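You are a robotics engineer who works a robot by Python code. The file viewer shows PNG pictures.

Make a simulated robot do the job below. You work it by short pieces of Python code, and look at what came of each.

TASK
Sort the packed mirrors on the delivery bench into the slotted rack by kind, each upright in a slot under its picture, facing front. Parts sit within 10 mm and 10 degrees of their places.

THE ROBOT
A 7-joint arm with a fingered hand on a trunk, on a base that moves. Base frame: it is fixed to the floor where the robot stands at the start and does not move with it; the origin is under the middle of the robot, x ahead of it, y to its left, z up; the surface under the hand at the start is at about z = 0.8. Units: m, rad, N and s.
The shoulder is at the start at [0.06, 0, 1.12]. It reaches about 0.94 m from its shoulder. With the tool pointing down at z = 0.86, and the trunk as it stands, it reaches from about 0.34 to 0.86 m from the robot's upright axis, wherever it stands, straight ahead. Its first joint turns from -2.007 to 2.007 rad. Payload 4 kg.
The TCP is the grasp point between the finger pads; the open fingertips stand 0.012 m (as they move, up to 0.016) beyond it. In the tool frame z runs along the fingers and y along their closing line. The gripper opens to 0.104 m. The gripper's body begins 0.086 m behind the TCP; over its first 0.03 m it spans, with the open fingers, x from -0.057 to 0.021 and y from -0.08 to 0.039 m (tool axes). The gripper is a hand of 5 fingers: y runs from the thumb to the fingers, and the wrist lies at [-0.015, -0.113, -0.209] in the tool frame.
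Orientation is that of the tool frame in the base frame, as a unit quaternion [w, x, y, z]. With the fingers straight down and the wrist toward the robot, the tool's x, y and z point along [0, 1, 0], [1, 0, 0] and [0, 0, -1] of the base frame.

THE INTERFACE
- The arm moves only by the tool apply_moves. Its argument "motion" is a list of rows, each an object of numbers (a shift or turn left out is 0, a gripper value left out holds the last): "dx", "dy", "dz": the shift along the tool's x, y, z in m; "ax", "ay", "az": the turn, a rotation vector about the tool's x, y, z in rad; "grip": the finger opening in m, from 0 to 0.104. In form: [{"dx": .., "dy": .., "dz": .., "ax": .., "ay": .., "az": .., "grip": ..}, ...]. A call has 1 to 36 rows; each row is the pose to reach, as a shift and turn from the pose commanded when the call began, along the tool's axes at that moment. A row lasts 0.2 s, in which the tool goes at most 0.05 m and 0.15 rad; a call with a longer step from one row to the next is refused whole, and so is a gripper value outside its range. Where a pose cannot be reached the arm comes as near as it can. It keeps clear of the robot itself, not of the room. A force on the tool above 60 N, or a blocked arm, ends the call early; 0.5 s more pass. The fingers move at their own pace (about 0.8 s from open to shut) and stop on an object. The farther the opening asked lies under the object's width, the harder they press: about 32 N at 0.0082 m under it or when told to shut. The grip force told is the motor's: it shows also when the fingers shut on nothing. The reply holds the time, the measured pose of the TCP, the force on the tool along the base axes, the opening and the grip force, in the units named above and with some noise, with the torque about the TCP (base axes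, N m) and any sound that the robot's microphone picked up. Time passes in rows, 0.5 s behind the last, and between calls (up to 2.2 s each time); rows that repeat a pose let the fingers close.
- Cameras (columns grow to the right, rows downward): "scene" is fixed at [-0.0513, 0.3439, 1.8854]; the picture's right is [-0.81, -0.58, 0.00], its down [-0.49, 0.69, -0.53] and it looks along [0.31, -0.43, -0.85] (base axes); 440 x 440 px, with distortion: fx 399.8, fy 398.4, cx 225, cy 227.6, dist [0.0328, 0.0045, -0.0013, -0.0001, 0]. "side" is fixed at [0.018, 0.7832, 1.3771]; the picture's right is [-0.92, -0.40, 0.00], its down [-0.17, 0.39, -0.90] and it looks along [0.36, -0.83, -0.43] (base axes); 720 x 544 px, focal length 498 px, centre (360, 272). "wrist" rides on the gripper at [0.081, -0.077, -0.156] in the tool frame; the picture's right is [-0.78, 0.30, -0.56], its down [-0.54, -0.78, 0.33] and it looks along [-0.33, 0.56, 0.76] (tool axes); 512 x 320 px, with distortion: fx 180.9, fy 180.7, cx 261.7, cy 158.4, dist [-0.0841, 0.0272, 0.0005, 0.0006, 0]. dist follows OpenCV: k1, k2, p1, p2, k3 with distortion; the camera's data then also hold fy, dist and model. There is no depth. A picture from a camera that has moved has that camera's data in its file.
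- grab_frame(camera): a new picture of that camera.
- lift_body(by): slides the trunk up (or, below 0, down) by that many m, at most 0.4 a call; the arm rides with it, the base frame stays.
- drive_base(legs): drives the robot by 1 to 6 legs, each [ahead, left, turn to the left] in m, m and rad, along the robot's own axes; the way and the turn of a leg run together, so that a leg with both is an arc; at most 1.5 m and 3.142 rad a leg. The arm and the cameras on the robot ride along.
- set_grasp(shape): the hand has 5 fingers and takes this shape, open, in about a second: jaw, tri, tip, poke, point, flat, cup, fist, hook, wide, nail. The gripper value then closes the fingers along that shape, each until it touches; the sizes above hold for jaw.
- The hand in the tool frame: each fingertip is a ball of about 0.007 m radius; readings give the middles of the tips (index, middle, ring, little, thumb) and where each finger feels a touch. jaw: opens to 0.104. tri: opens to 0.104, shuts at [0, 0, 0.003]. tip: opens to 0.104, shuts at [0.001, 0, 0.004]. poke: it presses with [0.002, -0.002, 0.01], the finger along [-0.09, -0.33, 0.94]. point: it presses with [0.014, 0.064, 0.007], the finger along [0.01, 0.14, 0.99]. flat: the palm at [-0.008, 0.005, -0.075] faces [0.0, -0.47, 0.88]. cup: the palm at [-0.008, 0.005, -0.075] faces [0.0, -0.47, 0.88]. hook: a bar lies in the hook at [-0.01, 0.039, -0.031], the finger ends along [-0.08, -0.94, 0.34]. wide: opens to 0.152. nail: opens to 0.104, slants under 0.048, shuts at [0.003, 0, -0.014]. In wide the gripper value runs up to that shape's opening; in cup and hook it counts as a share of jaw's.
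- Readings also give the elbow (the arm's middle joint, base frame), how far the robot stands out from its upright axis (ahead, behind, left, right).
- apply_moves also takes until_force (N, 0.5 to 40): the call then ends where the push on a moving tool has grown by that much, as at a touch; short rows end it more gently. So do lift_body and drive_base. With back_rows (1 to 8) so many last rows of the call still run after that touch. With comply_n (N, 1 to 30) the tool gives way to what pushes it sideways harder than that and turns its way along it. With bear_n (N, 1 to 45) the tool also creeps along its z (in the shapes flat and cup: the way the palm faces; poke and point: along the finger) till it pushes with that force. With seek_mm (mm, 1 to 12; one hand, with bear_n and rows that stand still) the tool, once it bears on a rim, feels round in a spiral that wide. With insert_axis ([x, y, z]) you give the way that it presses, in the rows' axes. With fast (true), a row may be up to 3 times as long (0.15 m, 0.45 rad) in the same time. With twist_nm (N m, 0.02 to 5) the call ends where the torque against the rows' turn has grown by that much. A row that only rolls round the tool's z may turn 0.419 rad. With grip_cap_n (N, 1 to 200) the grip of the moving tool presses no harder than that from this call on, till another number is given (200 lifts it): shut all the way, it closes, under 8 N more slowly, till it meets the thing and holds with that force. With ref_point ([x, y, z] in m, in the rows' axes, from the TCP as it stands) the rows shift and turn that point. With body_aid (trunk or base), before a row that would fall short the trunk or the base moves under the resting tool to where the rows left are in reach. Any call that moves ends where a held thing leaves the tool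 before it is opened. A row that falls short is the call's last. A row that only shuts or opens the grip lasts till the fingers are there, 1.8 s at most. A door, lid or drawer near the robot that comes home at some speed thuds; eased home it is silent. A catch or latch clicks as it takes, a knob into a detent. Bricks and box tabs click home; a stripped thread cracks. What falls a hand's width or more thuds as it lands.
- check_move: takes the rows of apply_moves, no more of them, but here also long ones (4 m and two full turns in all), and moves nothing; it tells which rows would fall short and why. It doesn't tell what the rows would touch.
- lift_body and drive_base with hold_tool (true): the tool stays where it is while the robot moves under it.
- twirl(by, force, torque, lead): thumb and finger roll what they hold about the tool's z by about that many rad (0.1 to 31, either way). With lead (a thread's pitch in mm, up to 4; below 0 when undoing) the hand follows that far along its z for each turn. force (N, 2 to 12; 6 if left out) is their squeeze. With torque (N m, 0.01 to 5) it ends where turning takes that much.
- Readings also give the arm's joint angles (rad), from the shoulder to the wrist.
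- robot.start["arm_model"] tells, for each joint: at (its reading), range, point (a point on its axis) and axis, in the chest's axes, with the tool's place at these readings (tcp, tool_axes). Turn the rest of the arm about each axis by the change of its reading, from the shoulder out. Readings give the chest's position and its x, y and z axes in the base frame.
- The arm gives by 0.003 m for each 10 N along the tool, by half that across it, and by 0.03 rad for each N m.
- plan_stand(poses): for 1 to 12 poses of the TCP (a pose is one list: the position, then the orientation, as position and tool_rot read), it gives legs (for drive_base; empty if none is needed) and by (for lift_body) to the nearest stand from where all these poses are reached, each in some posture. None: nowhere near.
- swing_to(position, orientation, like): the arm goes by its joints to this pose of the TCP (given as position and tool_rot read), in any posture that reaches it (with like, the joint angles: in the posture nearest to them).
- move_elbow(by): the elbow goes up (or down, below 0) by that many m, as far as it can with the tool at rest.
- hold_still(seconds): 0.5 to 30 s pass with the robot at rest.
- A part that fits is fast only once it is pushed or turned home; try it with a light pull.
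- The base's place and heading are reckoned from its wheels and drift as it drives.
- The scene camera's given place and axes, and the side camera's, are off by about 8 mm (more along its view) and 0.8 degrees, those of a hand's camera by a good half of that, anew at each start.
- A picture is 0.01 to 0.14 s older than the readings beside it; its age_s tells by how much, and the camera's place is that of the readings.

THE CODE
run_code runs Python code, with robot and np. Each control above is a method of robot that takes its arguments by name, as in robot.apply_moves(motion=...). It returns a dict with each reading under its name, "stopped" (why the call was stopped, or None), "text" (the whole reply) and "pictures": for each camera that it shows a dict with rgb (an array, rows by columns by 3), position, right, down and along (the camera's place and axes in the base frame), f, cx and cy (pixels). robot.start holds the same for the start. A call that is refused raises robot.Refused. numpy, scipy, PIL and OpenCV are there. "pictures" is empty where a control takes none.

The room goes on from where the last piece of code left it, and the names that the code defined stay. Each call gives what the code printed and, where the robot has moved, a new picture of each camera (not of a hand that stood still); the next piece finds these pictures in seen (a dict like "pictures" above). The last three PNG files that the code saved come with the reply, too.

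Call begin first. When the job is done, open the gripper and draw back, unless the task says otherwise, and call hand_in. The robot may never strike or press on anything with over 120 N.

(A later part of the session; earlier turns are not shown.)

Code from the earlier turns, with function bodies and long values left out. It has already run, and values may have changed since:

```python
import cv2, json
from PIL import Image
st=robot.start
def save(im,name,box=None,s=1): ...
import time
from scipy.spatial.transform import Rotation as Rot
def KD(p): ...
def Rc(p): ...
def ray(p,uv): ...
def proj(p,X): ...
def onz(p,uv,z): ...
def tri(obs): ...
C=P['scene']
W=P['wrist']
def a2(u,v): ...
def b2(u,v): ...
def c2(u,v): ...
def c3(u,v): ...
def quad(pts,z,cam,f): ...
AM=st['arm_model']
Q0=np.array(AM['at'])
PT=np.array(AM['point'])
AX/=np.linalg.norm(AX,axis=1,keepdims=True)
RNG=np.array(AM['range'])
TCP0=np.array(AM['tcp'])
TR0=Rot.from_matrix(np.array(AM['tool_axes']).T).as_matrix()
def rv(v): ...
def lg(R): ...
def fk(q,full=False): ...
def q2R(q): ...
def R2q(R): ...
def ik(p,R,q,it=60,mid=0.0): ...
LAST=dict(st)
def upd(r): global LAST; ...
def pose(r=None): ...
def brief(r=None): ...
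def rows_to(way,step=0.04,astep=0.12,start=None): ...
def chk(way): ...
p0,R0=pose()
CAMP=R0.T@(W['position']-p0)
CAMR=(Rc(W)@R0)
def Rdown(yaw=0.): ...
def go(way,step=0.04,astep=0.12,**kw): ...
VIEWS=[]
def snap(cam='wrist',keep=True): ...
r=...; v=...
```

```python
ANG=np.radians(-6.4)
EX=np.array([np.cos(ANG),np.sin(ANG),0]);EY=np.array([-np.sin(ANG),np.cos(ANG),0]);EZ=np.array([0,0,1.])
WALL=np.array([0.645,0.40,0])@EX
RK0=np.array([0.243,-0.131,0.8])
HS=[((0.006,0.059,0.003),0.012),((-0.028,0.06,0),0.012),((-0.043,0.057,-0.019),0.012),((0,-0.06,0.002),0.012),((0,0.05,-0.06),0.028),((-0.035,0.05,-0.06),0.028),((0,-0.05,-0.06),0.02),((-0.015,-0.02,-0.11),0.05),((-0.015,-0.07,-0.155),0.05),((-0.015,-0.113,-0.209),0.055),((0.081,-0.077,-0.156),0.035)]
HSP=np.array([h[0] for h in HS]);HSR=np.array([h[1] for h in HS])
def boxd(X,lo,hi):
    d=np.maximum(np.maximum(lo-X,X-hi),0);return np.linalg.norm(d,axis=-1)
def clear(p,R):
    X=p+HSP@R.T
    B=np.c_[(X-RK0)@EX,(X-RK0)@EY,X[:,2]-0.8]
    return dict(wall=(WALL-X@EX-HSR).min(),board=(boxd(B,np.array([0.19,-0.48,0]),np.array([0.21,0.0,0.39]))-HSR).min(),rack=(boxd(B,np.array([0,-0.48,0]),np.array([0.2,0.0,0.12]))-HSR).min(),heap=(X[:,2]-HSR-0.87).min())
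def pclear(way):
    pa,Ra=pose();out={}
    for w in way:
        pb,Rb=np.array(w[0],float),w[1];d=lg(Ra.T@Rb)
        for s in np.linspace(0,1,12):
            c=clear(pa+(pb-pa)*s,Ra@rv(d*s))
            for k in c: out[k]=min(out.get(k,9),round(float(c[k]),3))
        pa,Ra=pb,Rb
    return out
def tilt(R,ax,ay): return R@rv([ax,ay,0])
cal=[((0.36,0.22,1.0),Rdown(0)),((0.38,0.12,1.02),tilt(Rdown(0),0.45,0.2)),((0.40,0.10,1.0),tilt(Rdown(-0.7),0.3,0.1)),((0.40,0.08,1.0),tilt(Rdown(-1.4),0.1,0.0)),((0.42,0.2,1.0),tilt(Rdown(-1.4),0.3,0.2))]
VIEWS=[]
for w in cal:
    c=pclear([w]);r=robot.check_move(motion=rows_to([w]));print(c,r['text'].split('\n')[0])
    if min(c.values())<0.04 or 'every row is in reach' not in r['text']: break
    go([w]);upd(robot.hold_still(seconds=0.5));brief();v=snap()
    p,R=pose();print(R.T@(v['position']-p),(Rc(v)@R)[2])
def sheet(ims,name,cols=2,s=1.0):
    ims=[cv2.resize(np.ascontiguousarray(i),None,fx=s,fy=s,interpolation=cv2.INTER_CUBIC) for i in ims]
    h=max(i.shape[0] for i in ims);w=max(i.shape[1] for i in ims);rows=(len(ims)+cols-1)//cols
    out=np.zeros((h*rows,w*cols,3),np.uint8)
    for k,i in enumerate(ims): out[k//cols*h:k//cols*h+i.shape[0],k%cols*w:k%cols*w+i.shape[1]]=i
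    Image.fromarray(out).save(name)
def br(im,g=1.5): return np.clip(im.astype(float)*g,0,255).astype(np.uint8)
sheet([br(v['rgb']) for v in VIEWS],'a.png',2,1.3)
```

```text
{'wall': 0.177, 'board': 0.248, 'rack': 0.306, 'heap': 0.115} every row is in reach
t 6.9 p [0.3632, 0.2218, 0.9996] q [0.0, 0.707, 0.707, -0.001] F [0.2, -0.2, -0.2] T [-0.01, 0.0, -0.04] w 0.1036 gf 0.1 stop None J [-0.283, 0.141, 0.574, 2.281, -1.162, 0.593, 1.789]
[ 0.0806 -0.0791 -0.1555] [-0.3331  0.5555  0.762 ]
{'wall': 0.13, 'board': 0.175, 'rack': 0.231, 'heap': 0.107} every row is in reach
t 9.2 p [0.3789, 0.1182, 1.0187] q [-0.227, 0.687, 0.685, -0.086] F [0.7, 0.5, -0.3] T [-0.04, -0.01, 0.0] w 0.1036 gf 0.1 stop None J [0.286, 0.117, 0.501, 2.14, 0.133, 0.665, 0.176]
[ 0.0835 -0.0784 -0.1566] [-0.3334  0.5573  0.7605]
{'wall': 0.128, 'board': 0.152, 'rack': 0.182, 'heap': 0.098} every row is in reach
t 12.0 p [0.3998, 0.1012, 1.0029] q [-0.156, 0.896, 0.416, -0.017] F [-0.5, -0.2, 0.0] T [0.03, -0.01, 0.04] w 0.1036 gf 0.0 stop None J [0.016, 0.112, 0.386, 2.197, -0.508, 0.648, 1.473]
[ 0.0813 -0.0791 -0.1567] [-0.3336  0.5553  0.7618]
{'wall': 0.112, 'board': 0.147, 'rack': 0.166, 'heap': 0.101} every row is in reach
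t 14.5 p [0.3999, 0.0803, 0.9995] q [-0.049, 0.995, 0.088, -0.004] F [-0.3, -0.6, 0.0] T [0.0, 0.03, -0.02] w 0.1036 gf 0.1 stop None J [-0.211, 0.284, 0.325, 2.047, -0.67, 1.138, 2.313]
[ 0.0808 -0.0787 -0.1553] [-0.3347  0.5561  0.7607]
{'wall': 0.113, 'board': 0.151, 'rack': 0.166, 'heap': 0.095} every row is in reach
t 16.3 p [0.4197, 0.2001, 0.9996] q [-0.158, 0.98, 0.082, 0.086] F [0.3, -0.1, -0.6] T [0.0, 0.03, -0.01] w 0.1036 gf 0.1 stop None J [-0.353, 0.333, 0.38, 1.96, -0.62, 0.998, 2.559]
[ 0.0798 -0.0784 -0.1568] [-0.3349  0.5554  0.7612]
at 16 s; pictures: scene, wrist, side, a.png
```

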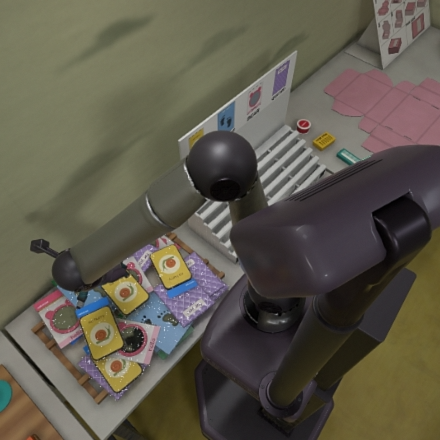

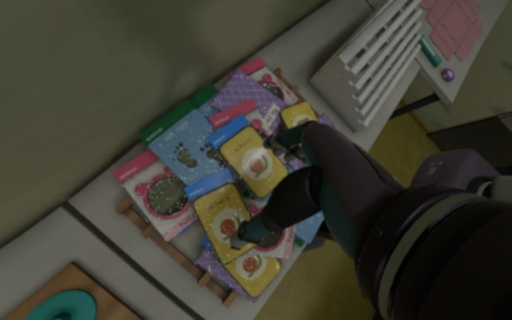

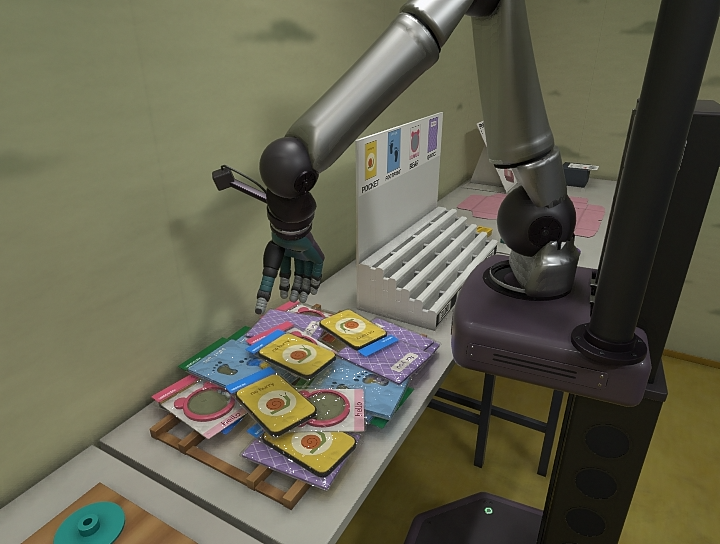

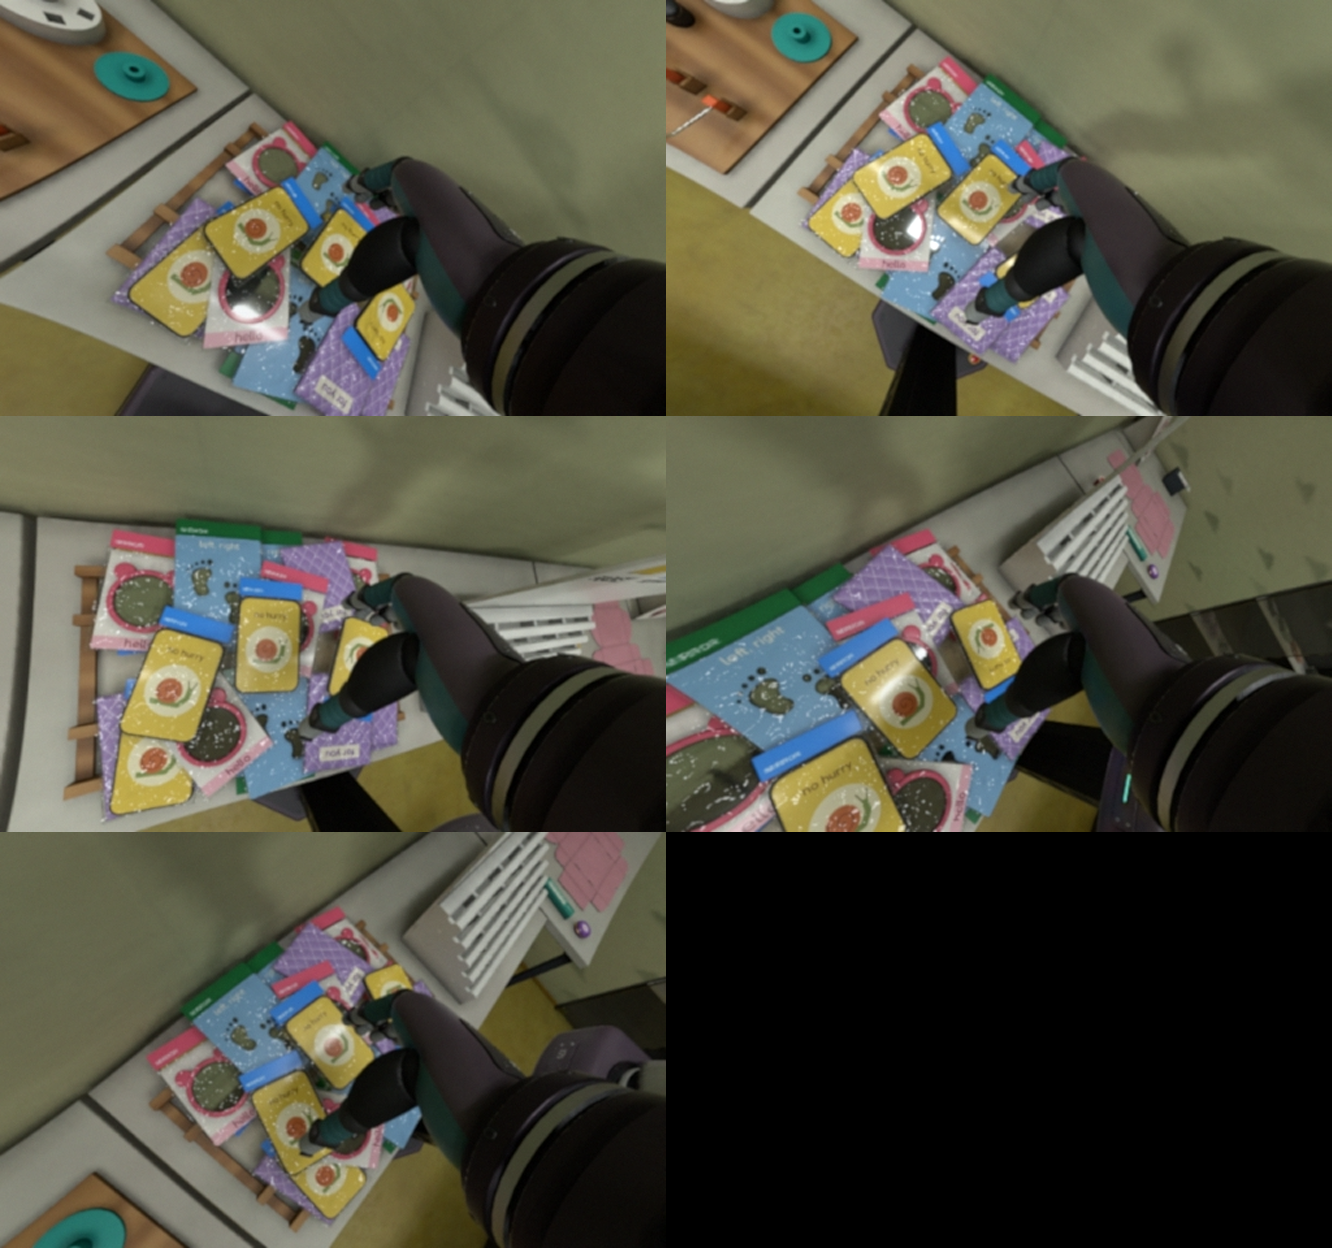

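```python
def visit(ws,minc=0.04):
    for w in ws:
        c=pclear([w]);r=robot.check_move(motion=rows_to([w],0.1,0.3));
        if min(c.values())<minc or 'every row is in reach' not in r['text']:
            print('SKIP',c,r['text']);continue
        r=go([w])
        if r['stopped']: brief();break
        upd(robot.hold_still(seconds=0.5));v=snap();v['rd']=dict(LAST)
        print(LAST['position'],LAST['joint angles'])
cal=[((0.42,0.0,1.02),tilt(Rdown(-0.7),0.35,0.2)),((0.42,0.2,0.98),tilt(Rdown(-0.6),0.35,0.2)),((0.42,0.22,1.02),tilt(Rdown(0.6),0.2,0.2)),((0.44,0.25,1.02),tilt(Rdown(1.3),0.2,0.1)),((0.44,0.12,1.02),tilt(Rdown(1.3),0.1,0.0)),((0.40,0.05,1.0),tilt(Rdown(0.3),0.3,0.2))]
visit(cal)
sheet([br(v['rgb']) for v in VIEWS[5:]],'a.png',2,1.3)
```

```text
[0.4206, -0.0001, 1.0193] [0.284, 0.068, 0.211, 2.185, -0.086, 0.545, 0.756]
[0.4202, 0.1994, 0.9828] [-0.187, 0.288, 0.377, 2.079, -0.574, 0.572, 1.651]
[0.4202, 0.2177, 1.0178] [0.515, 0.431, 1.054, 2.005, -0.251, 0.49, 0.073]
[0.4397, 0.2516, 1.0196] [0.415, 0.737, 1.18, 1.749, -0.433, 0.799, -0.454]
[0.4385, 0.1182, 1.0204] [0.972, 0.757, 1.407, 1.967, -0.419, 0.738, -0.775]
[0.4013, 0.0515, 1.0014] [1.124, 0.379, 1.215, 2.159, -0.169, 0.555, -0.094]
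at 31 s; pictures: scene, wrist, side, a.png
```

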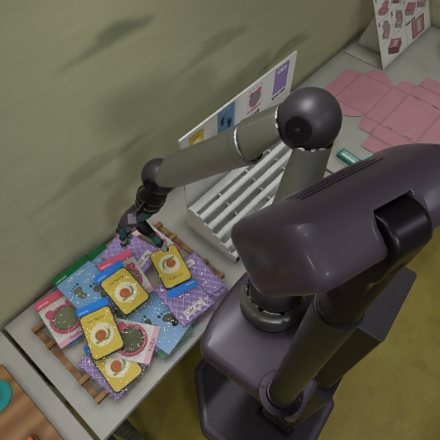

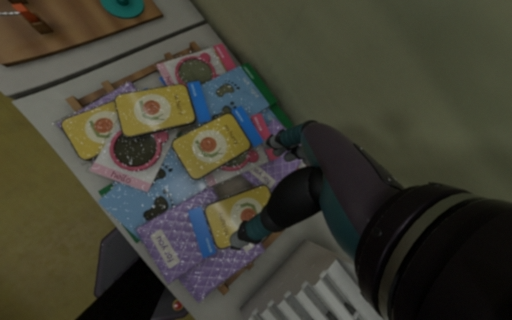

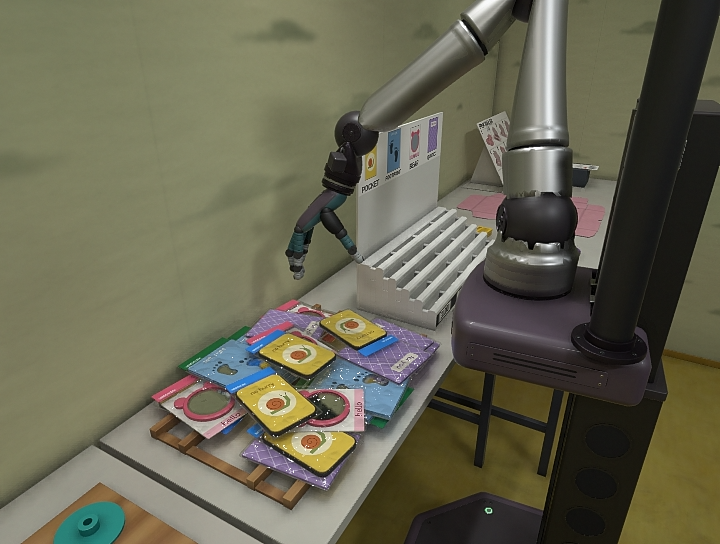

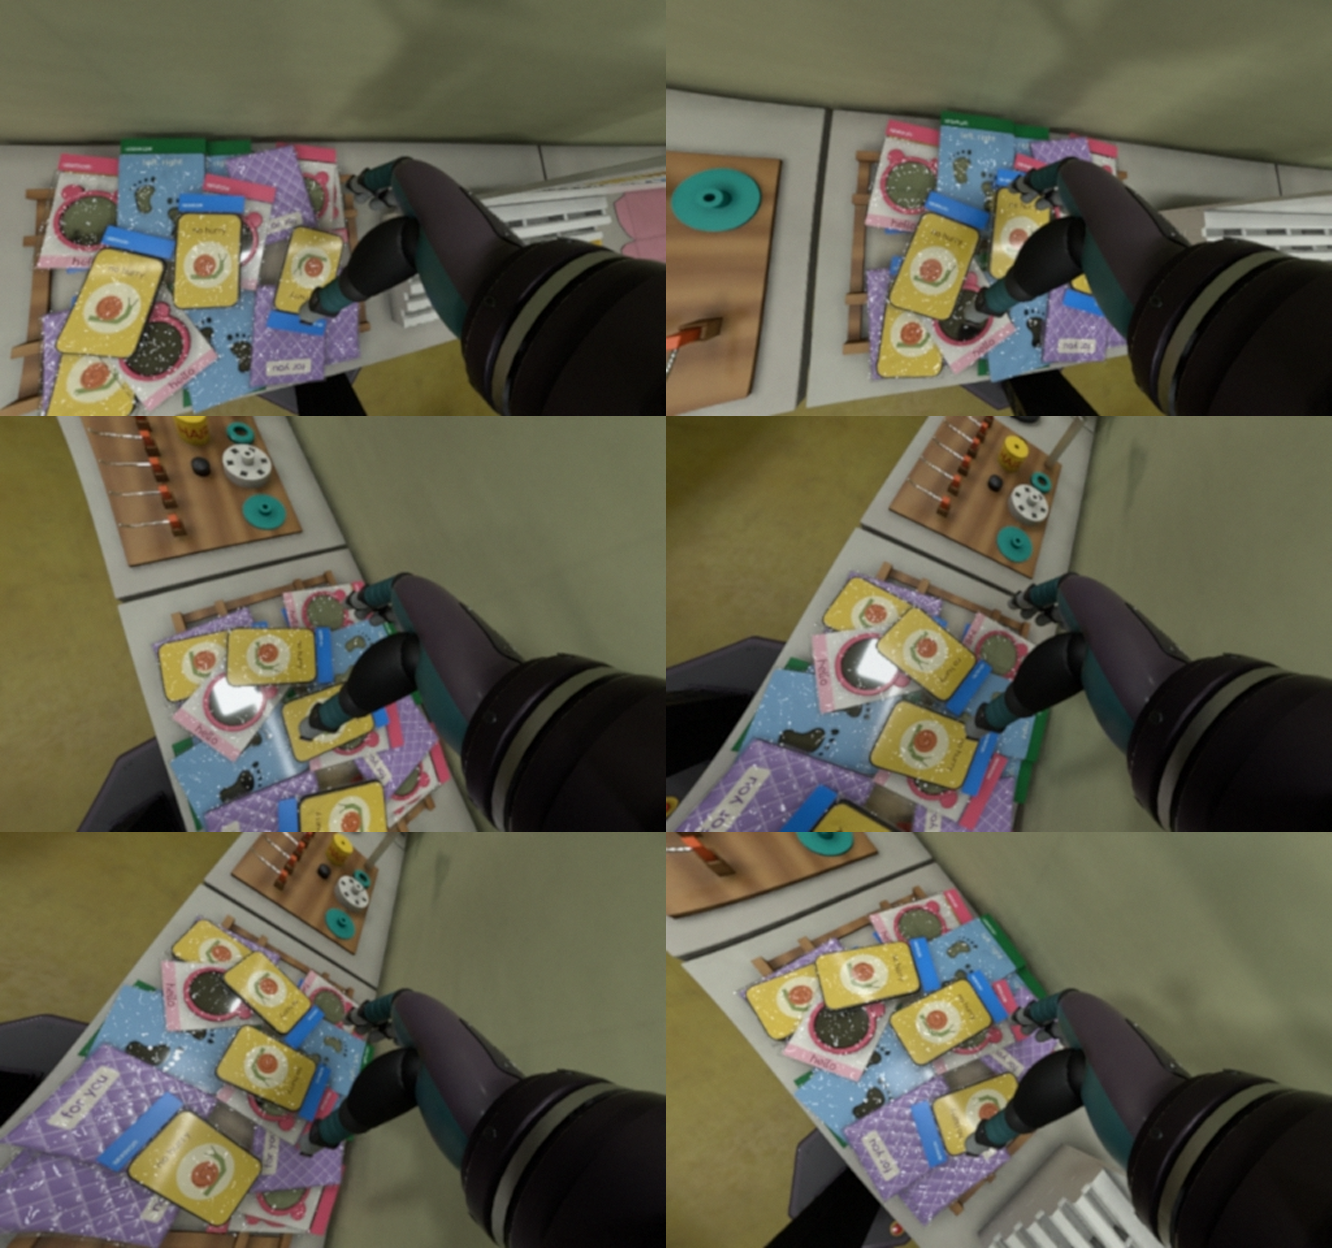

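```python
HM=np.ones((320,512),np.uint8)
cv2.fillPoly(HM,[np.array([(258,138),(275,122),(312,114),(345,132),(385,160),(405,182),(440,178),(512,192),(512,320),(368,320),(350,265),(322,215),(285,232),(262,246),(238,254),(225,242),(236,218),(258,205),(270,180),(280,168),(264,158)])],0)
def ortho(p,O,U,V,nu,nv,res,mask=None):
    # pixel (i,j) -> O+U*res*i+V*res*j
    i,j=np.meshgrid(np.arange(nu),np.arange(nv))
    X=O+U*res*i[...,None]+V*res*j[...,None]
    uv,z=fproj(p,X.reshape(-1,3))
    uv=uv.reshape(nv,nu,2).astype(np.float32)
    im=cv2.remap(p['rgb'],uv[...,0],uv[...,1],cv2.INTER_CUBIC)
    m=mask if mask is not None else (HM if p.get('cam')=='wrist' else np.ones(p['rgb'].shape[:2],np.uint8))
    mm=cv2.remap(m,uv[...,0],uv[...,1],cv2.INTER_NEAREST)*(z.reshape(nv,nu)>0.02)
    return im,mm
def fproj(p,X):
    c=(X-p['position'])@Rc(p).T
    z=c[:,2];zz=np.where(z>1e-3,z,1e-3);x=c[:,0]/zz;y=c[:,1]/zz
    k1,k2,p1,p2,k3=p.get('dist',np.zeros(5));r2=x*x+y*y
    f=1+k1*r2+k2*r2*r2
    xd=x*f+2*p1*x*y+p2*(r2+2*x*x);yd=y*f+p1*(r2+2*y*y)+2*p2*x*y
    return np.c_[p['f']*xd+p['cx'],p.get('fy',p['f'])*yd+p['cy']],z
def avg(cam,n=4):
    ps=[snap(cam,False) for i in range(n)]
    p=ps[-1];p['rgb']=np.mean([q['rgb'] for q in ps],0).round().astype(np.uint8);return p
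S0=avg('side');C0=avg('scene')
O=np.array([0.68,0.46,0.85]);U=np.array([0,-1.,0]);V=np.array([-1.,0,0])
ims=[]
for p in [S0,C0,VIEWS[2],VIEWS[5]]:
    im,m=ortho(p,O,U,V,600,520,0.001);ims.append(br(im,1.5 if p['cam']=='wrist' else 1.1)*m[...,None])
sheet(ims,'a.png',2,1.1)
```

```text
at 31 s; pictures: a.png
```

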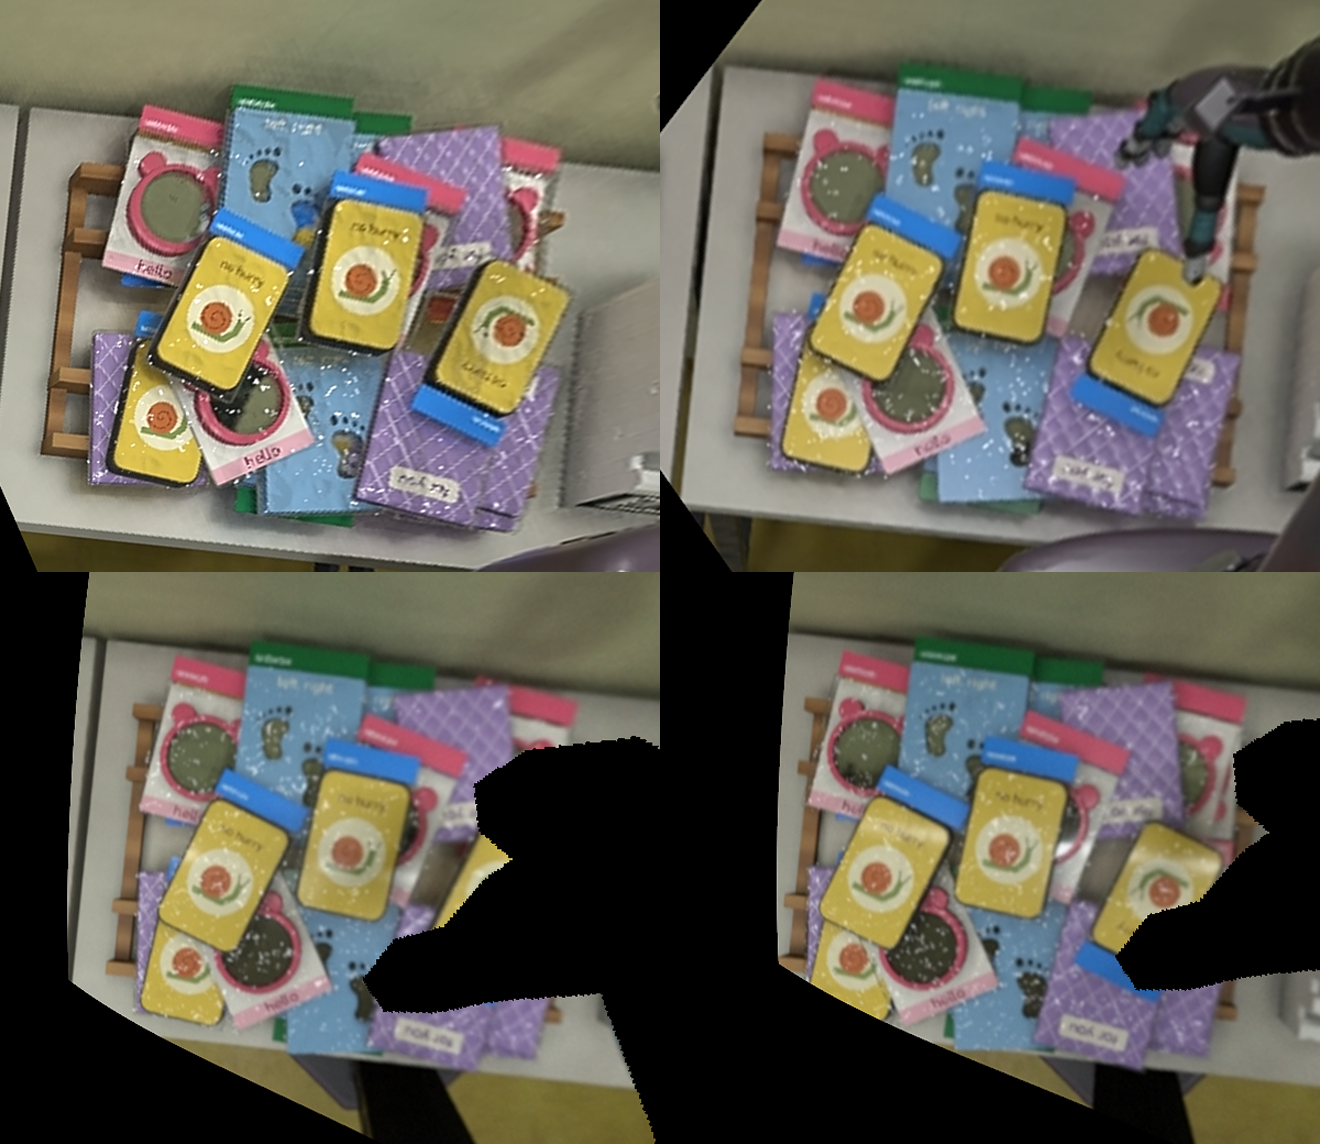

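```python
from scipy.optimize import least_squares
from scipy import ndimage as ndi
def feat(im):
    im=cv2.medianBlur(im,5).astype(np.float32)
    l=np.log(im+12)
    g=l.mean(2,keepdims=True)
    f=np.concatenate([(l-g)*1.5,g*0.7],2)
    return cv2.GaussianBlur(f,(0,0),1.0)
def patch(p,X,h,res=0.001):
    im,m=ortho(p,X-U*h*res-V*h*res,U,V,2*h+1,2*h+1,res)
    return im,m
def subpk(r):
    j,i=np.unravel_index(r.argmax(),r.shape)
    if i in(0,r.shape[1]-1) or j in(0,r.shape[0]-1): return None
    dx=(r[j,i-1]-r[j,i+1])/(2*(r[j,i-1]-2*r[j,i]+r[j,i+1])-1e-9);dy=(r[j-1,i]-r[j+1,i])/(2*(r[j-1,i]-2*r[j,i]+r[j+1,i])-1e-9)
    return i+dx,j+dy,r[j,i]
def match(pref,p,X,h=14,s=20):
    a,ma=patch(pref,X,h);b,mb=patch(p,X,h+s)
    if ma.min()==0: return None
    r=cv2.matchTemplate(feat(b),feat(a),cv2.TM_CCOEFF_NORMED)
    k=subpk(r)
    if k is None or k[2]<0.8: return None
    i,j=int(round(k[0])),int(round(k[1]))
    if mb[j:j+2*h+1,i:i+2*h+1].min()==0: return None
    Y=X+U*(k[0]-s)*0.001+V*(k[1]-s)*0.001
    return fproj(p,Y[None])[0][0],k[2]
ALL=VIEWS[:11]+[S0,C0]
tracks=[]
for ref in [5,7,9,10]:
    im,m=ortho(ALL[ref],O,U,V,600,520,0.001)
    f=feat(im);sc=sum(cv2.cornerMinEigenVal(np.ascontiguousarray(f[...,c]),11) for c in range(4))
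    m=cv2.erode(m,np.ones((33,33)));m[:70]=0;m[470:]=0;m[:,:110]=0;m[:,560:]=0
    sc*=m
    for n in range(45):
        j,i=np.unravel_index(sc.argmax(),sc.shape)
        if sc[j,i]<=0:break
        sc[max(0,j-16):j+17,max(0,i-16):i+17]=0
        X=O+U*i*0.001+V*j*0.001
        tr={ref:fproj(ALL[ref],X[None])[0][0]}
        for k,p in enumerate(ALL):
            if k==ref: continue
            r=match(ALL[ref],p,X,14,28)
            if r: tr[k]=r[0]
        if len(tr)>=4: tracks.append((ref,X,tr))
print(len(tracks),np.mean([len(t[2]) for t in tracks]))
def corr(p,d):
    # correction in camera's own axes: d[:3] shift, d[3:] rot
    q=dict(p);R=Rc(p);u,_,vt=np.linalg.svd(R);R=u@vt
    q['position']=np.array(p['position'])+R.T@d[:3]
    R2=rv(d[3:6])@R;q['right'],q['down'],q['along']=R2
    return q
def cams(x):
    out=[]
    for k,p in enumerate(ALL):
        if k<11: out.append(corr(corr(p,x[:6]),x[18+6*k:24+6*k]))
        else: out.append(corr(p,x[6:12] if k==11 else x[12:18]))
    return out
from scipy.sparse import lil_matrix
NC=18+66
def BA(tracks,x0,sig=(0.001,0.002)):
    ob=[[] for _ in ALL]
    for n,t in enumerate(tracks):
        for k,uv in t[2].items(): ob[k].append((n,*uv))
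    ob=[np.array(o).reshape(-1,3) for o in ob]
    pri=np.r_[[.005]*3,[.008]*3,([.01]*3+[.015]*3)*2,([sig[0]]*3+[sig[1]]*3)*11]
    def f(x):
        cs=cams(x);X=x[NC:].reshape(-1,3)
        return np.concatenate([((fproj(c,X[o[:,0].astype(int)])[0]-o[:,1:])/0.4).ravel() for c,o in zip(cs,ob)]+[x[:NC]/pri])
    M=sum(2*len(o) for o in ob)+NC
    sp=lil_matrix((M,NC+3*len(tracks)),dtype=int);r=0
    for k,o in enumerate(ob):
        for n in o[:,0].astype(int):
            sp[r:r+2,NC+3*n:NC+3*n+3]=1
            if k<11: sp[r:r+2,:6]=1;sp[r:r+2,18+6*k:24+6*k]=1
            else: sp[r:r+2,6*(k-10):6*(k-10)+6]=1
            r+=2
    for i in range(NC): sp[r+i,i]=1
    x=np.r_[x0,np.array([t[1] for t in tracks]).ravel()]
    from scipy.optimize._numdiff import approx_derivative,group_columns
    from scipy.sparse import diags
    gr=group_columns(sp.tocsc())
    for it in range(25):
        e=f(x);J=approx_derivative(f,x,method='2-point',abs_step=1e-6,sparsity=(sp.tocsc(),gr))
        w=1/(1+(e/(8 if it<4 else 1.5))**2);w[-NC:]=1
        H=(J.T@diags(w)@J).toarray();dx=-np.linalg.solve(H+1e-3*np.eye(len(x)),J.T@(w*e));x=x+dx
    e=f(x)[:-NC]*0.4
    print('median px',np.median(np.abs(e)),'n',len(e))
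    return x,np.sqrt(np.diag(np.linalg.inv(H)))[:NC]
x,sd=BA(tracks,np.zeros(NC))
print(x[:18].reshape(3,6),sd[:18].reshape(3,6));print(x[18:NC].reshape(-1,6))
```

```text
166 9.018072289156626
median px 0.1666976286239077 n 2994
[[ 0.0021  0.0045 -0.0063  0.0108 -0.0012  0.0109]
 [ 0.0021  0.001   0.0005 -0.      0.0013 -0.003 ]
 [-0.0064 -0.0002  0.0047  0.0034 -0.0126  0.0045]] [[0.001  0.0006 0.002  0.0016 0.0012 0.0028]
 [0.0026 0.0025 0.0032 0.0019 0.003  0.0021]
 [0.0036 0.0042 0.0041 0.0036 0.0033 0.0029]]
[[ 0.     -0.0005 -0.0009  0.0012 -0.0003 -0.0007]
 [ 0.0005  0.0008  0.0006  0.0004  0.0004  0.0009]
 [-0.0005 -0.0001  0.0003 -0.0008 -0.0004  0.0001]
 [ 0.0003 -0.0002 -0.0006  0.0007  0.0006 -0.0012]
 [ 0.      0.     -0.     -0.0001 -0.      0.0006]
 [-0.0002  0.0012  0.0001 -0.0008 -0.0005  0.0014]
 [-0.0006 -0.0007  0.0004 -0.0003  0.0001 -0.0001]
 [ 0.      0.0003 -0.0003  0.0004  0.      0.0002]
 [-0.0002 -0.0003 -0.0007 -0.0004  0.0004 -0.0009]
 [-0.0001  0.0002 -0.0002  0.0006 -0.0006 -0.    ]
 [ 0.0008 -0.0004  0.0011 -0.0002  0.      0.0003]]
at 31 s; pictures: none, as the robot has not moved
```

```python
cs=cams(x);Xs=x[NC:].reshape(-1,3)
tr2=[]
for t,X in zip(tracks,Xs):
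    if not 0.79<X[2]<0.88: continue
    tr={t[0]:fproj(cs[t[0]],X[None])[0][0]}
    for k,p in enumerate(cs):
        if k==t[0]: continue
        r=match(cs[t[0]],p,X,12,5)
        if r and r[1]>0.86: tr[k]=r[0]
    if len(tr)>=5: tr2.append((t[0],X,tr))
x2,sd=BA(tr2,x[:NC])
print(x2[:18].reshape(3,6),sd[:18].reshape(3,6));print(x2[18:NC].reshape(-1,6).std(0))
cs=cams(x2);Xs=x2[NC:].reshape(-1,3)
CAL={'wrist':x2[:6].copy(),'side':x2[6:12].copy(),'scene':x2[12:18].copy()}
im,m=ortho(cs[5],O,U,V,1200,1040,0.0005);im2,m2=ortho(cs[10],O,U,V,1200,1040,0.0005)
im3,m3=ortho(cs[12],O,U,V,1200,1040,0.0005)
im=np.where(m[...,None]>0,br(im),np.where(m2[...,None]>0,br(im2),im3)).copy()
for X in Xs:
    i,j=int((X-O)@U/0.0005),int((X-O)@V/0.0005)
    cv2.circle(im,(i,j),2,(255,0,0),-1);cv2.putText(im,'%d'%round((X[2]-0.8)*1000),(i+3,j+4),0,0.45,(0,0,0),1,cv2.LINE_AA)
save(im,'a.png')
```

```text
median px 0.14741503821213087 n 2754
[[ 0.0021  0.0042 -0.0069  0.011  -0.0017  0.0114]
 [ 0.0019  0.0014  0.0006 -0.0012  0.0013 -0.0022]
 [-0.0051  0.0041  0.0046 -0.0006 -0.0113  0.0044]] [[0.001  0.0006 0.002  0.0016 0.0012 0.0027]
 [0.0026 0.0026 0.0032 0.0019 0.003  0.0021]
 [0.0037 0.0042 0.0041 0.0035 0.0033 0.0029]]
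[0.0004 0.0005 0.0005 0.0005 0.0004 0.0006]
at 31 s; pictures: a.png
```

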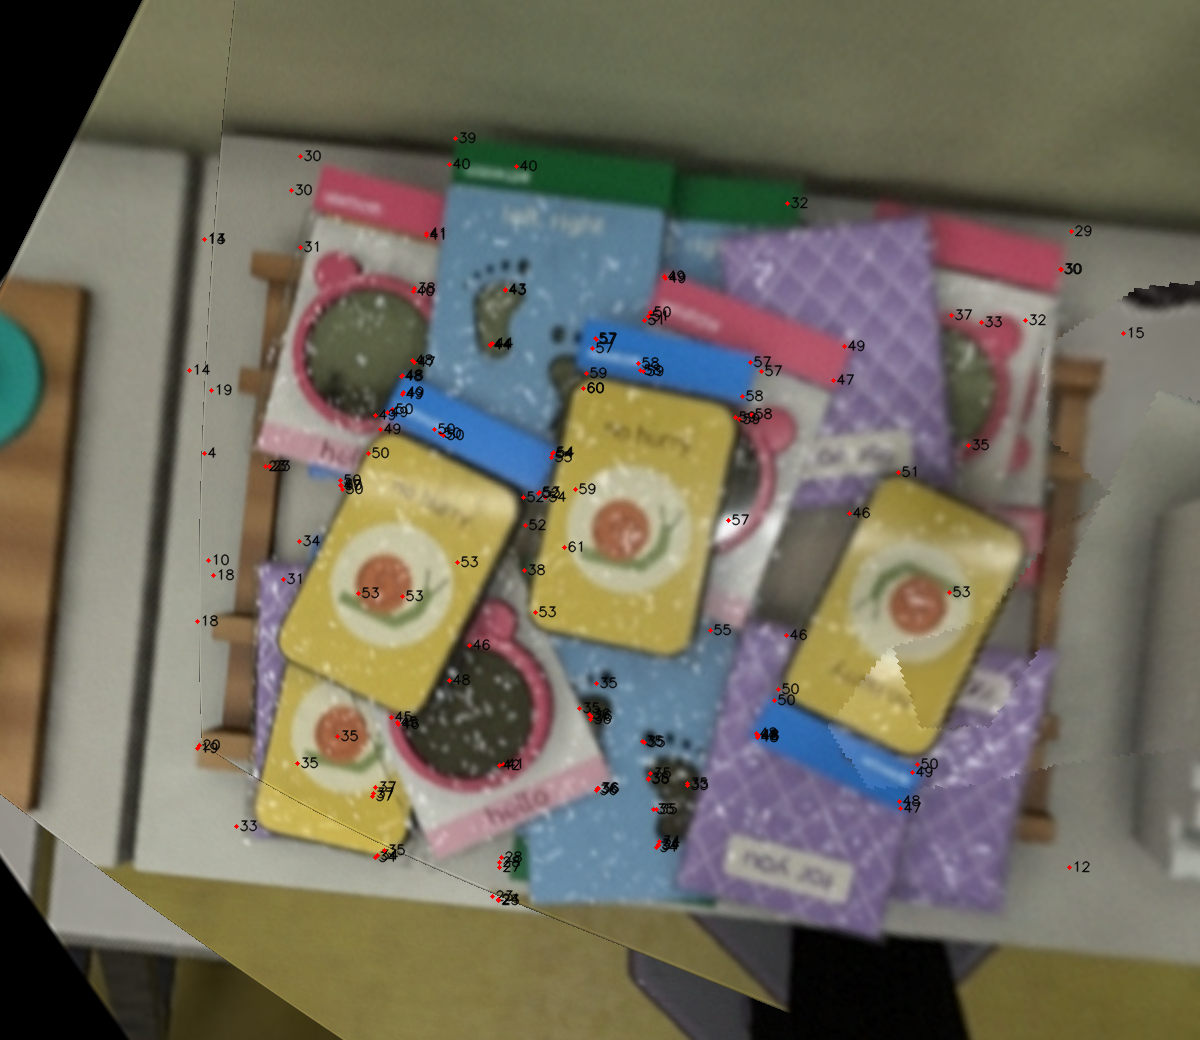

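```python
def Rplace(pitch=0.,yaw=0.):
    # tool z toward rack, tool x up ; pitch>0: z tilts downward
    R=np.array([EZ,-EY,EX]).T
    return rv(EZ*yaw)@rv(EY*pitch)@R
def Rpick(head):
    xh=np.array([np.cos(head),np.sin(head),0]);z=-EZ
    return np.array([xh,np.cross(z,xh),z]).T
tg=[]
for c in (0,3):
    for r_ in (0,4):
        tg.append((RK0+EX*(0.025+0.035*r_)-EY*(0.06+0.117*c)+EZ*(0.10+0.018*r_),Rplace()))
tg+=[(np.array([0.53,0.29,0.83]),Rpick(-0.2)),(np.array([0.53,0.19,0.83]),Rpick(-0.1)),(np.array([0.5,0.0,0.83]),Rpick(-0.1)),(np.array([0.3,0.3,0.83]),Rpick(-0.1)),(np.array([0.29,0.0,0.83]),Rpick(-0.1)),(np.array([0.29,0.06,0.83]),Rpick(np.pi-0.2)),(np.array([0.5,0.04,0.83]),Rpick(np.pi)),(np.array([0.29,0.3,0.83]),Rpick(np.pi)),(np.array([0.5,0.3,0.83]),Rpick(np.pi))]
rng=np.random.default_rng(0)
def bestik(p,R,b,h,zc=1.12,n=8):
    Rb=rv([0,0,h]);pl=Rb.T@(p-np.array([b[0],b[1],zc]));Rl=Rb.T@R
    best=None
    for k in range(n):
        q0=np.array([-np.arctan2(pl[1],pl[0]-0.06),0.5,0,1.6,0,0.7,0])+rng.normal(size=7)*np.array([.3,.2,.5,.2,1.2,.6,1.5])
        q,e=ik(pl,Rl,np.clip(q0,RNG[:,0],RNG[:,1]),40)
        if e<1e-3:
            m=np.minimum(q-RNG[:,0],RNG[:,1]-q).min()
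            if best is None or m>best[0]: best=(m,q)
    return best
t0=time.time()
for b,h in [((-0.12,0.12),-0.4),((-0.16,0.10),-0.4),((-0.16,0.05),-0.3),((-0.2,0.08),-0.3)]:
    res=[bestik(p,R,b,h) for p,R in tg]
    print(b,h,[None if r is None else (round(r[0],2),round(r[1][3],2)) for r in res])
print(time.time()-t0)
for r in res:
    if r: print(r[1].round(2))
```

```text
(-0.12, 0.12) -0.4 [(np.float64(0.25), np.float64(2.22)), (np.float64(0.59), np.float64(2.07)), (np.float64(0.8), np.float64(1.28)), (np.float64(0.93), np.float64(1.14)), (np.float64(0.38), np.float64(0.45)), (np.float64(0.71), np.float64(0.88)), (np.float64(1.09), np.float64(1.25)), (np.float64(0.58), np.float64(1.6)), (np.float64(0.6), np.float64(2.06)), (np.float64(0.68), np.float64(1.97)), (np.float64(0.89), np.float64(1.02)), (np.float64(0.69), np.float64(1.96)), (np.float64(1.08), np.float64(1.12))]
(-0.16, 0.1) -0.4 [(np.float64(0.38), np.float64(2.19)), (np.float64(0.66), np.float64(1.99)), (np.float64(0.88), np.float64(1.32)), (np.float64(1.1), np.float64(1.14)), None, (np.float64(0.48), np.float64(0.51)), (np.float64(0.96), np.float64(1.03)), (np.float64(0.57), np.float64(1.42)), (np.float64(0.74), np.float64(1.92)), (np.float64(0.79), np.float64(1.86)), (np.float64(0.77), np.float64(0.81)), (np.float64(0.85), np.float64(1.81)), (np.float64(0.83), np.float64(0.86))]
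(-0.16, 0.05) -0.3 [(np.float64(0.41), np.float64(2.25)), (np.float64(0.37), np.float64(2.05)), (np.float64(0.78), np.float64(1.49)), (np.float64(1.0), np.float64(1.32)), None, (np.float64(0.28), np.float64(0.32)), (np.float64(0.91), np.float64(1.02)), (np.float64(0.55), np.float64(1.29)), (np.float64(0.75), np.float64(1.9)), (np.float64(0.74), np.float64(1.91)), (np.float64(0.85), np.float64(0.88)), (np.float64(0.89), np.float64(1.77)), (np.float64(0.78), np.float64(0.81))]
(-0.2, 0.08) -0.3 [(np.float64(0.33), np.float64(2.14)), (np.float64(0.75), np.float64(1.9)), (np.float64(0.86), np.float64(1.33)), (np.float64(1.07), np.float64(1.1)), None, None, (np.float64(0.75), np.float64(0.78)), (np.float64(0.67), np.float64(1.24)), (np.float64(0.87), np.float64(1.78)), (np.float64(0.9), np.float64(1.75)), (np.float64(0.48), np.float64(0.51)), (np.float64(0.99), np.float64(1.66)), (np.float64(0.5), np.float64(0.53))]
5.2296693325042725
[-0.29  1.38 -0.41  2.14 -2.53  1.62 -1.04]
[-0.43  1.17 -0.57  1.9   0.61 -1.15  1.92]
[ 0.95  1.35  0.04  1.33 -0.53 -1.15  1.77]
[ 0.71  1.3   0.02  1.1  -0.34 -0.85  1.77]
[-0.69  1.45 -0.89  0.78  0.28  1.2   1.69]
[-1.24  1.15 -0.47  1.24 -0.04  1.26  2.33]
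[-1.05  1.11 -0.84  1.78  0.18  0.67  1.72]
[ 0.69  1.24  1.01  1.75 -0.52  0.65 -1.34]
[ 0.12  1.56  1.02  0.51 -0.42  1.36 -1.7 ]
[ 0.15  1.32  1.08  1.66 -0.77  0.55 -0.89]
[-0.69  1.51 -0.83  0.53 -1.59 -1.35  1.38]
at 31 s; pictures: none, as the robot has not moved
```

```python
go([((0.42,0.12,1.05),Rdown(0))]);brief()
r=upd(robot.drive_base(legs=[[-0.11,0,0],[0,0.12,0],[0,0,-0.4]]));print(r['text'])
```

```text
t 32.1 p [0.42, 0.1199, 1.0484] q [-0.001, 0.707, 0.707, 0.0] F [-0.3, -0.4, 0.1] T [0.02, -0.01, 0.02] w 0.1036 gf 0.1 stop None J [1.073, -0.225, 1.361, 2.255, 0.035, 0.316, 0.326]
t: 35.4
position: [0.3273, 0.0604, 1.0486]
tool_rot: [0.0, 0.836, 0.549, 0.001]
contact_force: [-0.5, -0.7, -0.3]
ft_torque: [-0.03, -0.02, 0.0]
width: 0.1036
grip_force: 0.1
shape: jaw
fingertips: [[0.0051, 0.0579, 0.0031], [-0.0114, 0.0591, 0.0029], [-0.0281, 0.0582, 0.0004], [-0.0439, 0.0566, -0.0191], [0.0, -0.0587, 0.0019]]
joint angles: [1.066, -0.225, 1.358, 2.255, 0.035, 0.319, 0.325]
elbow: [-0.0611, 0.1697, 1.4601]
trunk travel left (down, up): [-0.7, 0.29]
robot x, y, heading: [-0.1109, 0.1181, -0.411]
stands out: [0.495, 0.276, 0.276, 0.276]
chest position: [-0.1057, 0.1169, 1.1203]
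chest axes: [[0.9176, -0.3974, -0.0004], [0.3974, 0.9176, -0.0011], [0.0008, 0.0008, 1.0]]
at 35 s; pictures: scene, wrist, side
```

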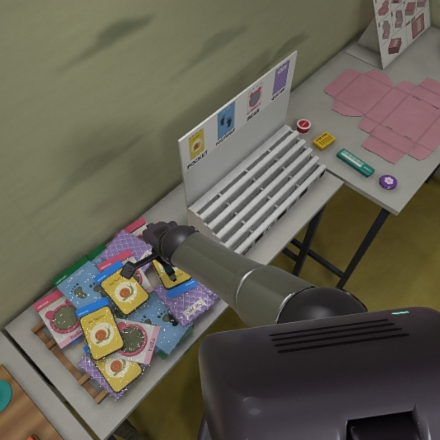

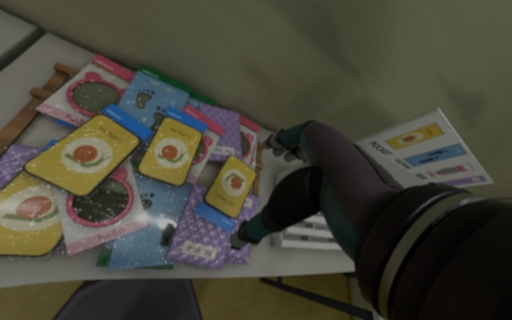

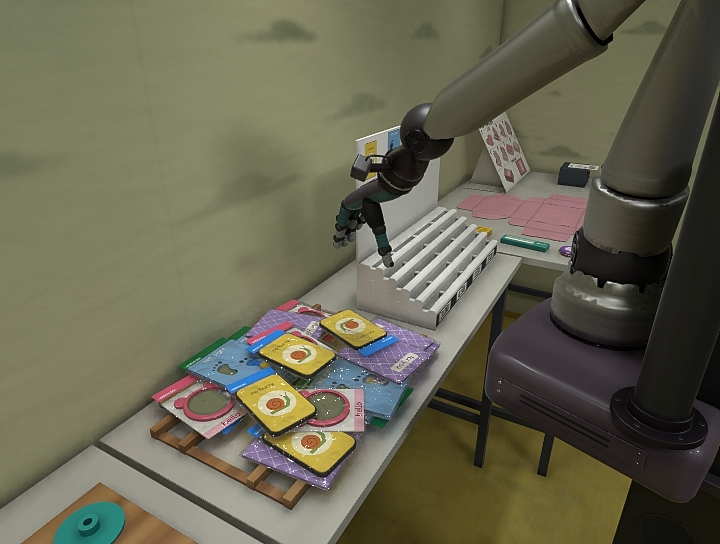

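```python
CAMP=np.array([0.0813,-0.0787,-0.156])
def chest():
    A=np.array(LAST['chest axes']).T
    return np.array(LAST['chest position']),A
def to_chest(p,R):
    c,A=chest();return A.T@(p-c),A.T@R
print(chest()[0]+chest()[1]@fk(np.array(LAST['joint angles']))[0],LAST['position'])
def armclear(q):
    c,A=chest();t,R,pts,_=fk(q,True);P_=pts@A.T+c
    X=np.r_[np.linspace(P_[1],P_[3],6),np.linspace(P_[3],P_[5],8)]
    B=np.c_[(X-RK0)@EX,(X-RK0)@EY,X[:,2]-0.8]
    return min((boxd(B,np.array([0.19,-0.48,0]),np.array([0.21,0.0,0.39]))-0.06).min(),(boxd(B,np.array([0,-0.48,0]),np.array([0.2,0.0,0.25]))-0.06).min(),(WALL-X@EX-0.06).min())
def simpath(way,q=None,start=None):
    q=np.array(LAST['joint angles']) if q is None else q
    pa,Ra=start or pose();worst=0;ac=9;mm=9
    for w in way:
        pb,Rb=np.array(w[0],float),w[1];d=lg(Ra.T@Rb)
        n=max(2,int(np.linalg.norm(pb-pa)/0.05),int(np.linalg.norm(d)/0.15))
        for s in np.linspace(0,1,n+1)[1:]:
            q,e=ik(*to_chest(pa+(pb-pa)*s,Ra@rv(d*s)),q,15);worst=max(worst,e);ac=min(ac,armclear(q));mm=min(mm,np.minimum(q-RNG[:,0],RNG[:,1]-q).min())
        pa,Ra=pb,Rb
    return q,worst,ac,mm
def RP(x,y,z): return RK0+EX*x+EY*y+EZ*z
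def viewpose(cpos,target,px=(150,160),Rnear=None):
    d=np.array([(px[0]-261.7)/180.9,(px[1]-158.4)/180.7,1]);d/=np.linalg.norm(d);dt=CAMR.T@d
    w=np.array(target)-np.array(cpos);w/=np.linalg.norm(w)
    ax=np.cross(dt,w);Rb=rv(ax/np.linalg.norm(ax)*np.arctan2(np.linalg.norm(ax),dt@w))
    out=[]
    for a in np.arange(0,2*np.pi,0.2):
        R=rv(w*a)@Rb;p=np.array(cpos)-R@CAMP
        c=clear(p,R)
        if min(c.values())<0.035: continue
        pc=pclear([(p,R)])
        if min(pc.values())<0.03: continue
        q,e,ac,mm=simpath([(p,R)])
        if e>0.002 or ac<0.04: continue
        out.append((np.linalg.norm(lg(pose()[1].T@R))-2*min(mm,0.3),p,R,q))
    out.sort(key=lambda t:t[0]);return out[0][1:3] if out else None
N0=len(VIEWS)
visit([((0.40,0.08,1.0),tilt(Rdown(-0.7),0.3,0.2))])
for cp,tg_ in [((0.36,0.04,1.08),RP(0.1,-0.03,0.06)),(RP(0.03,-0.02,0.32),RP(0.1,-0.08,0.08)),(RP(0.0,-0.15,0.32),RP(0.1,-0.18,0.08))]:
    w=viewpose(cp,tg_)
    if w is None: print('none');continue
    visit([w],0.03)
sheet([br(v['rgb']) for v in VIEWS[N0:]],'a.png',2,1.3)
```

```text
[0.325  0.0603 1.0495] [0.3273, 0.0604, 1.0486]
[0.4006, 0.0791, 0.9997] [0.452, 0.487, 0.963, 1.958, -0.843, 0.644, 1.361]
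[0.2863, -0.1289, 1.0291] [0.187, 0.419, 0.586, 2.129, -1.501, 1.307, 1.737]
[0.2567, -0.2871, 0.9789] [0.829, 0.41, 0.412, 2.03, -1.468, 0.192, 1.232]
[0.2502, -0.4049, 0.9727] [1.424, 0.887, 1.0, 1.677, -1.061, 0.342, 0.253]
at 45 s; pictures: scene, wrist, side, a.png
```

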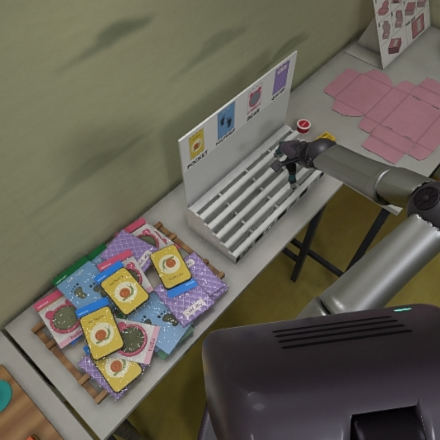

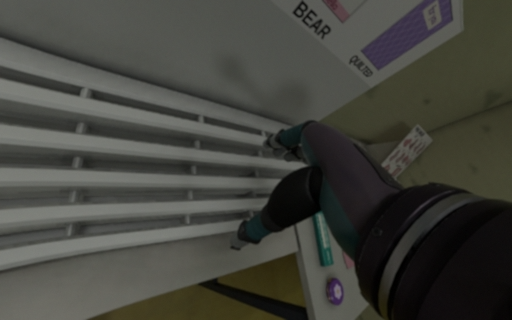

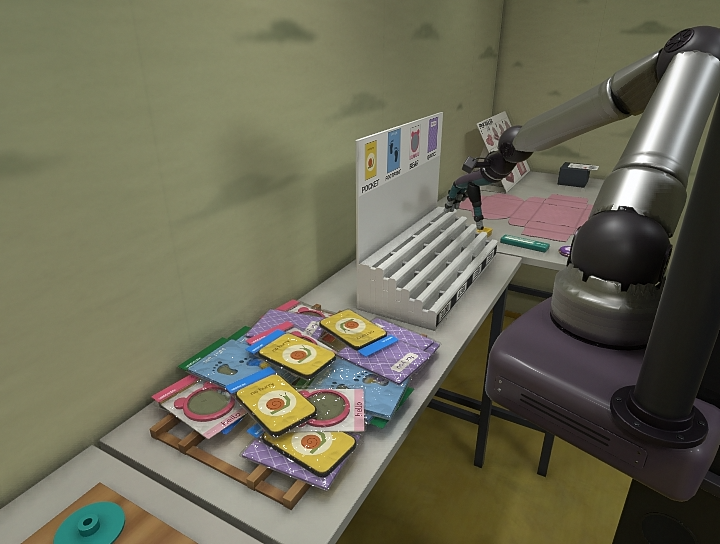

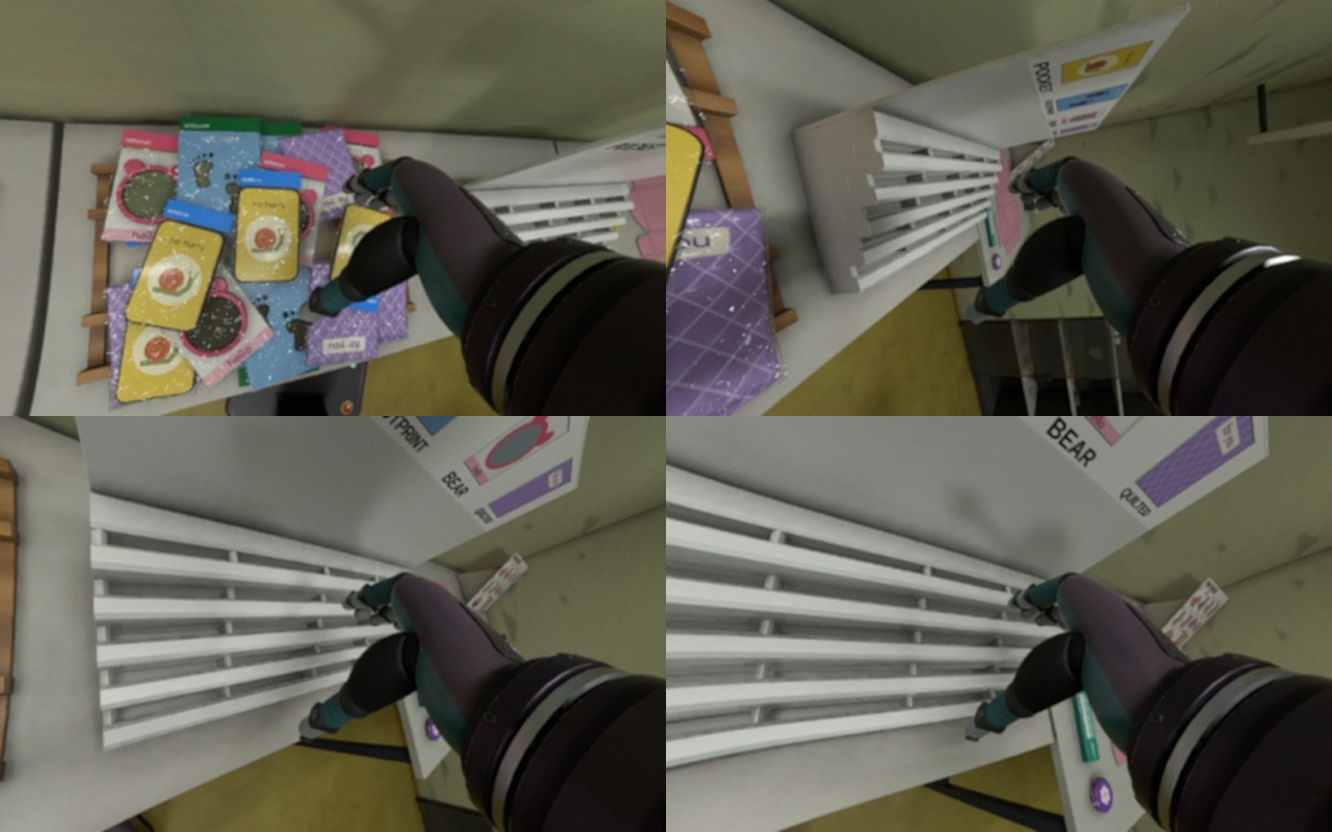

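```python
N1=len(VIEWS)
for cp,tg_,px in [(RP(0.02,-0.30,0.32),RP(0.1,-0.34,0.08),(150,160)),(RP(0.075,-0.12,0.36),RP(0.1,-0.10,0.08),(130,160)),(RP(-0.12,-0.05,0.22),RP(0.1,-0.12,0.1),(170,120)),(RP(0.02,0.14,0.17),RP(0.1,0.0,0.06),(170,130)),((0.2,0.1,1.08),(0.4,0.15,0.85),(150,160)),((0.42,0.3,1.12),(0.4,0.15,0.85),(150,160))]:
    w=viewpose(cp,tg_,px)
    if w is None: print('none');continue
    visit([w],0.03)
sheet([br(v['rgb']) for v in VIEWS[N1:]],'a.png',2,1.3)
```

```text
[0.2375, -0.5575, 0.974] [1.29, 1.183, 1.066, 1.059, -0.963, 0.677, -0.159]
[0.2773, -0.3571, 0.9979] [1.208, 0.848, 1.03, 1.513, -0.951, 0.84, 0.284]
[0.2137, -0.3247, 0.9635] [1.129, 0.639, 0.248, 2.178, -0.913, -0.92, -0.173]
none
[0.379, 0.1532, 1.0252] [0.361, 0.232, 0.757, 2.316, -1.281, -0.407, -0.456]
[0.4795, 0.1495, 1.0135] [-1.03, 0.721, -0.475, 1.396, -0.243, 0.927, -0.161]
at 62 s; pictures: scene, wrist, side, a.png
```

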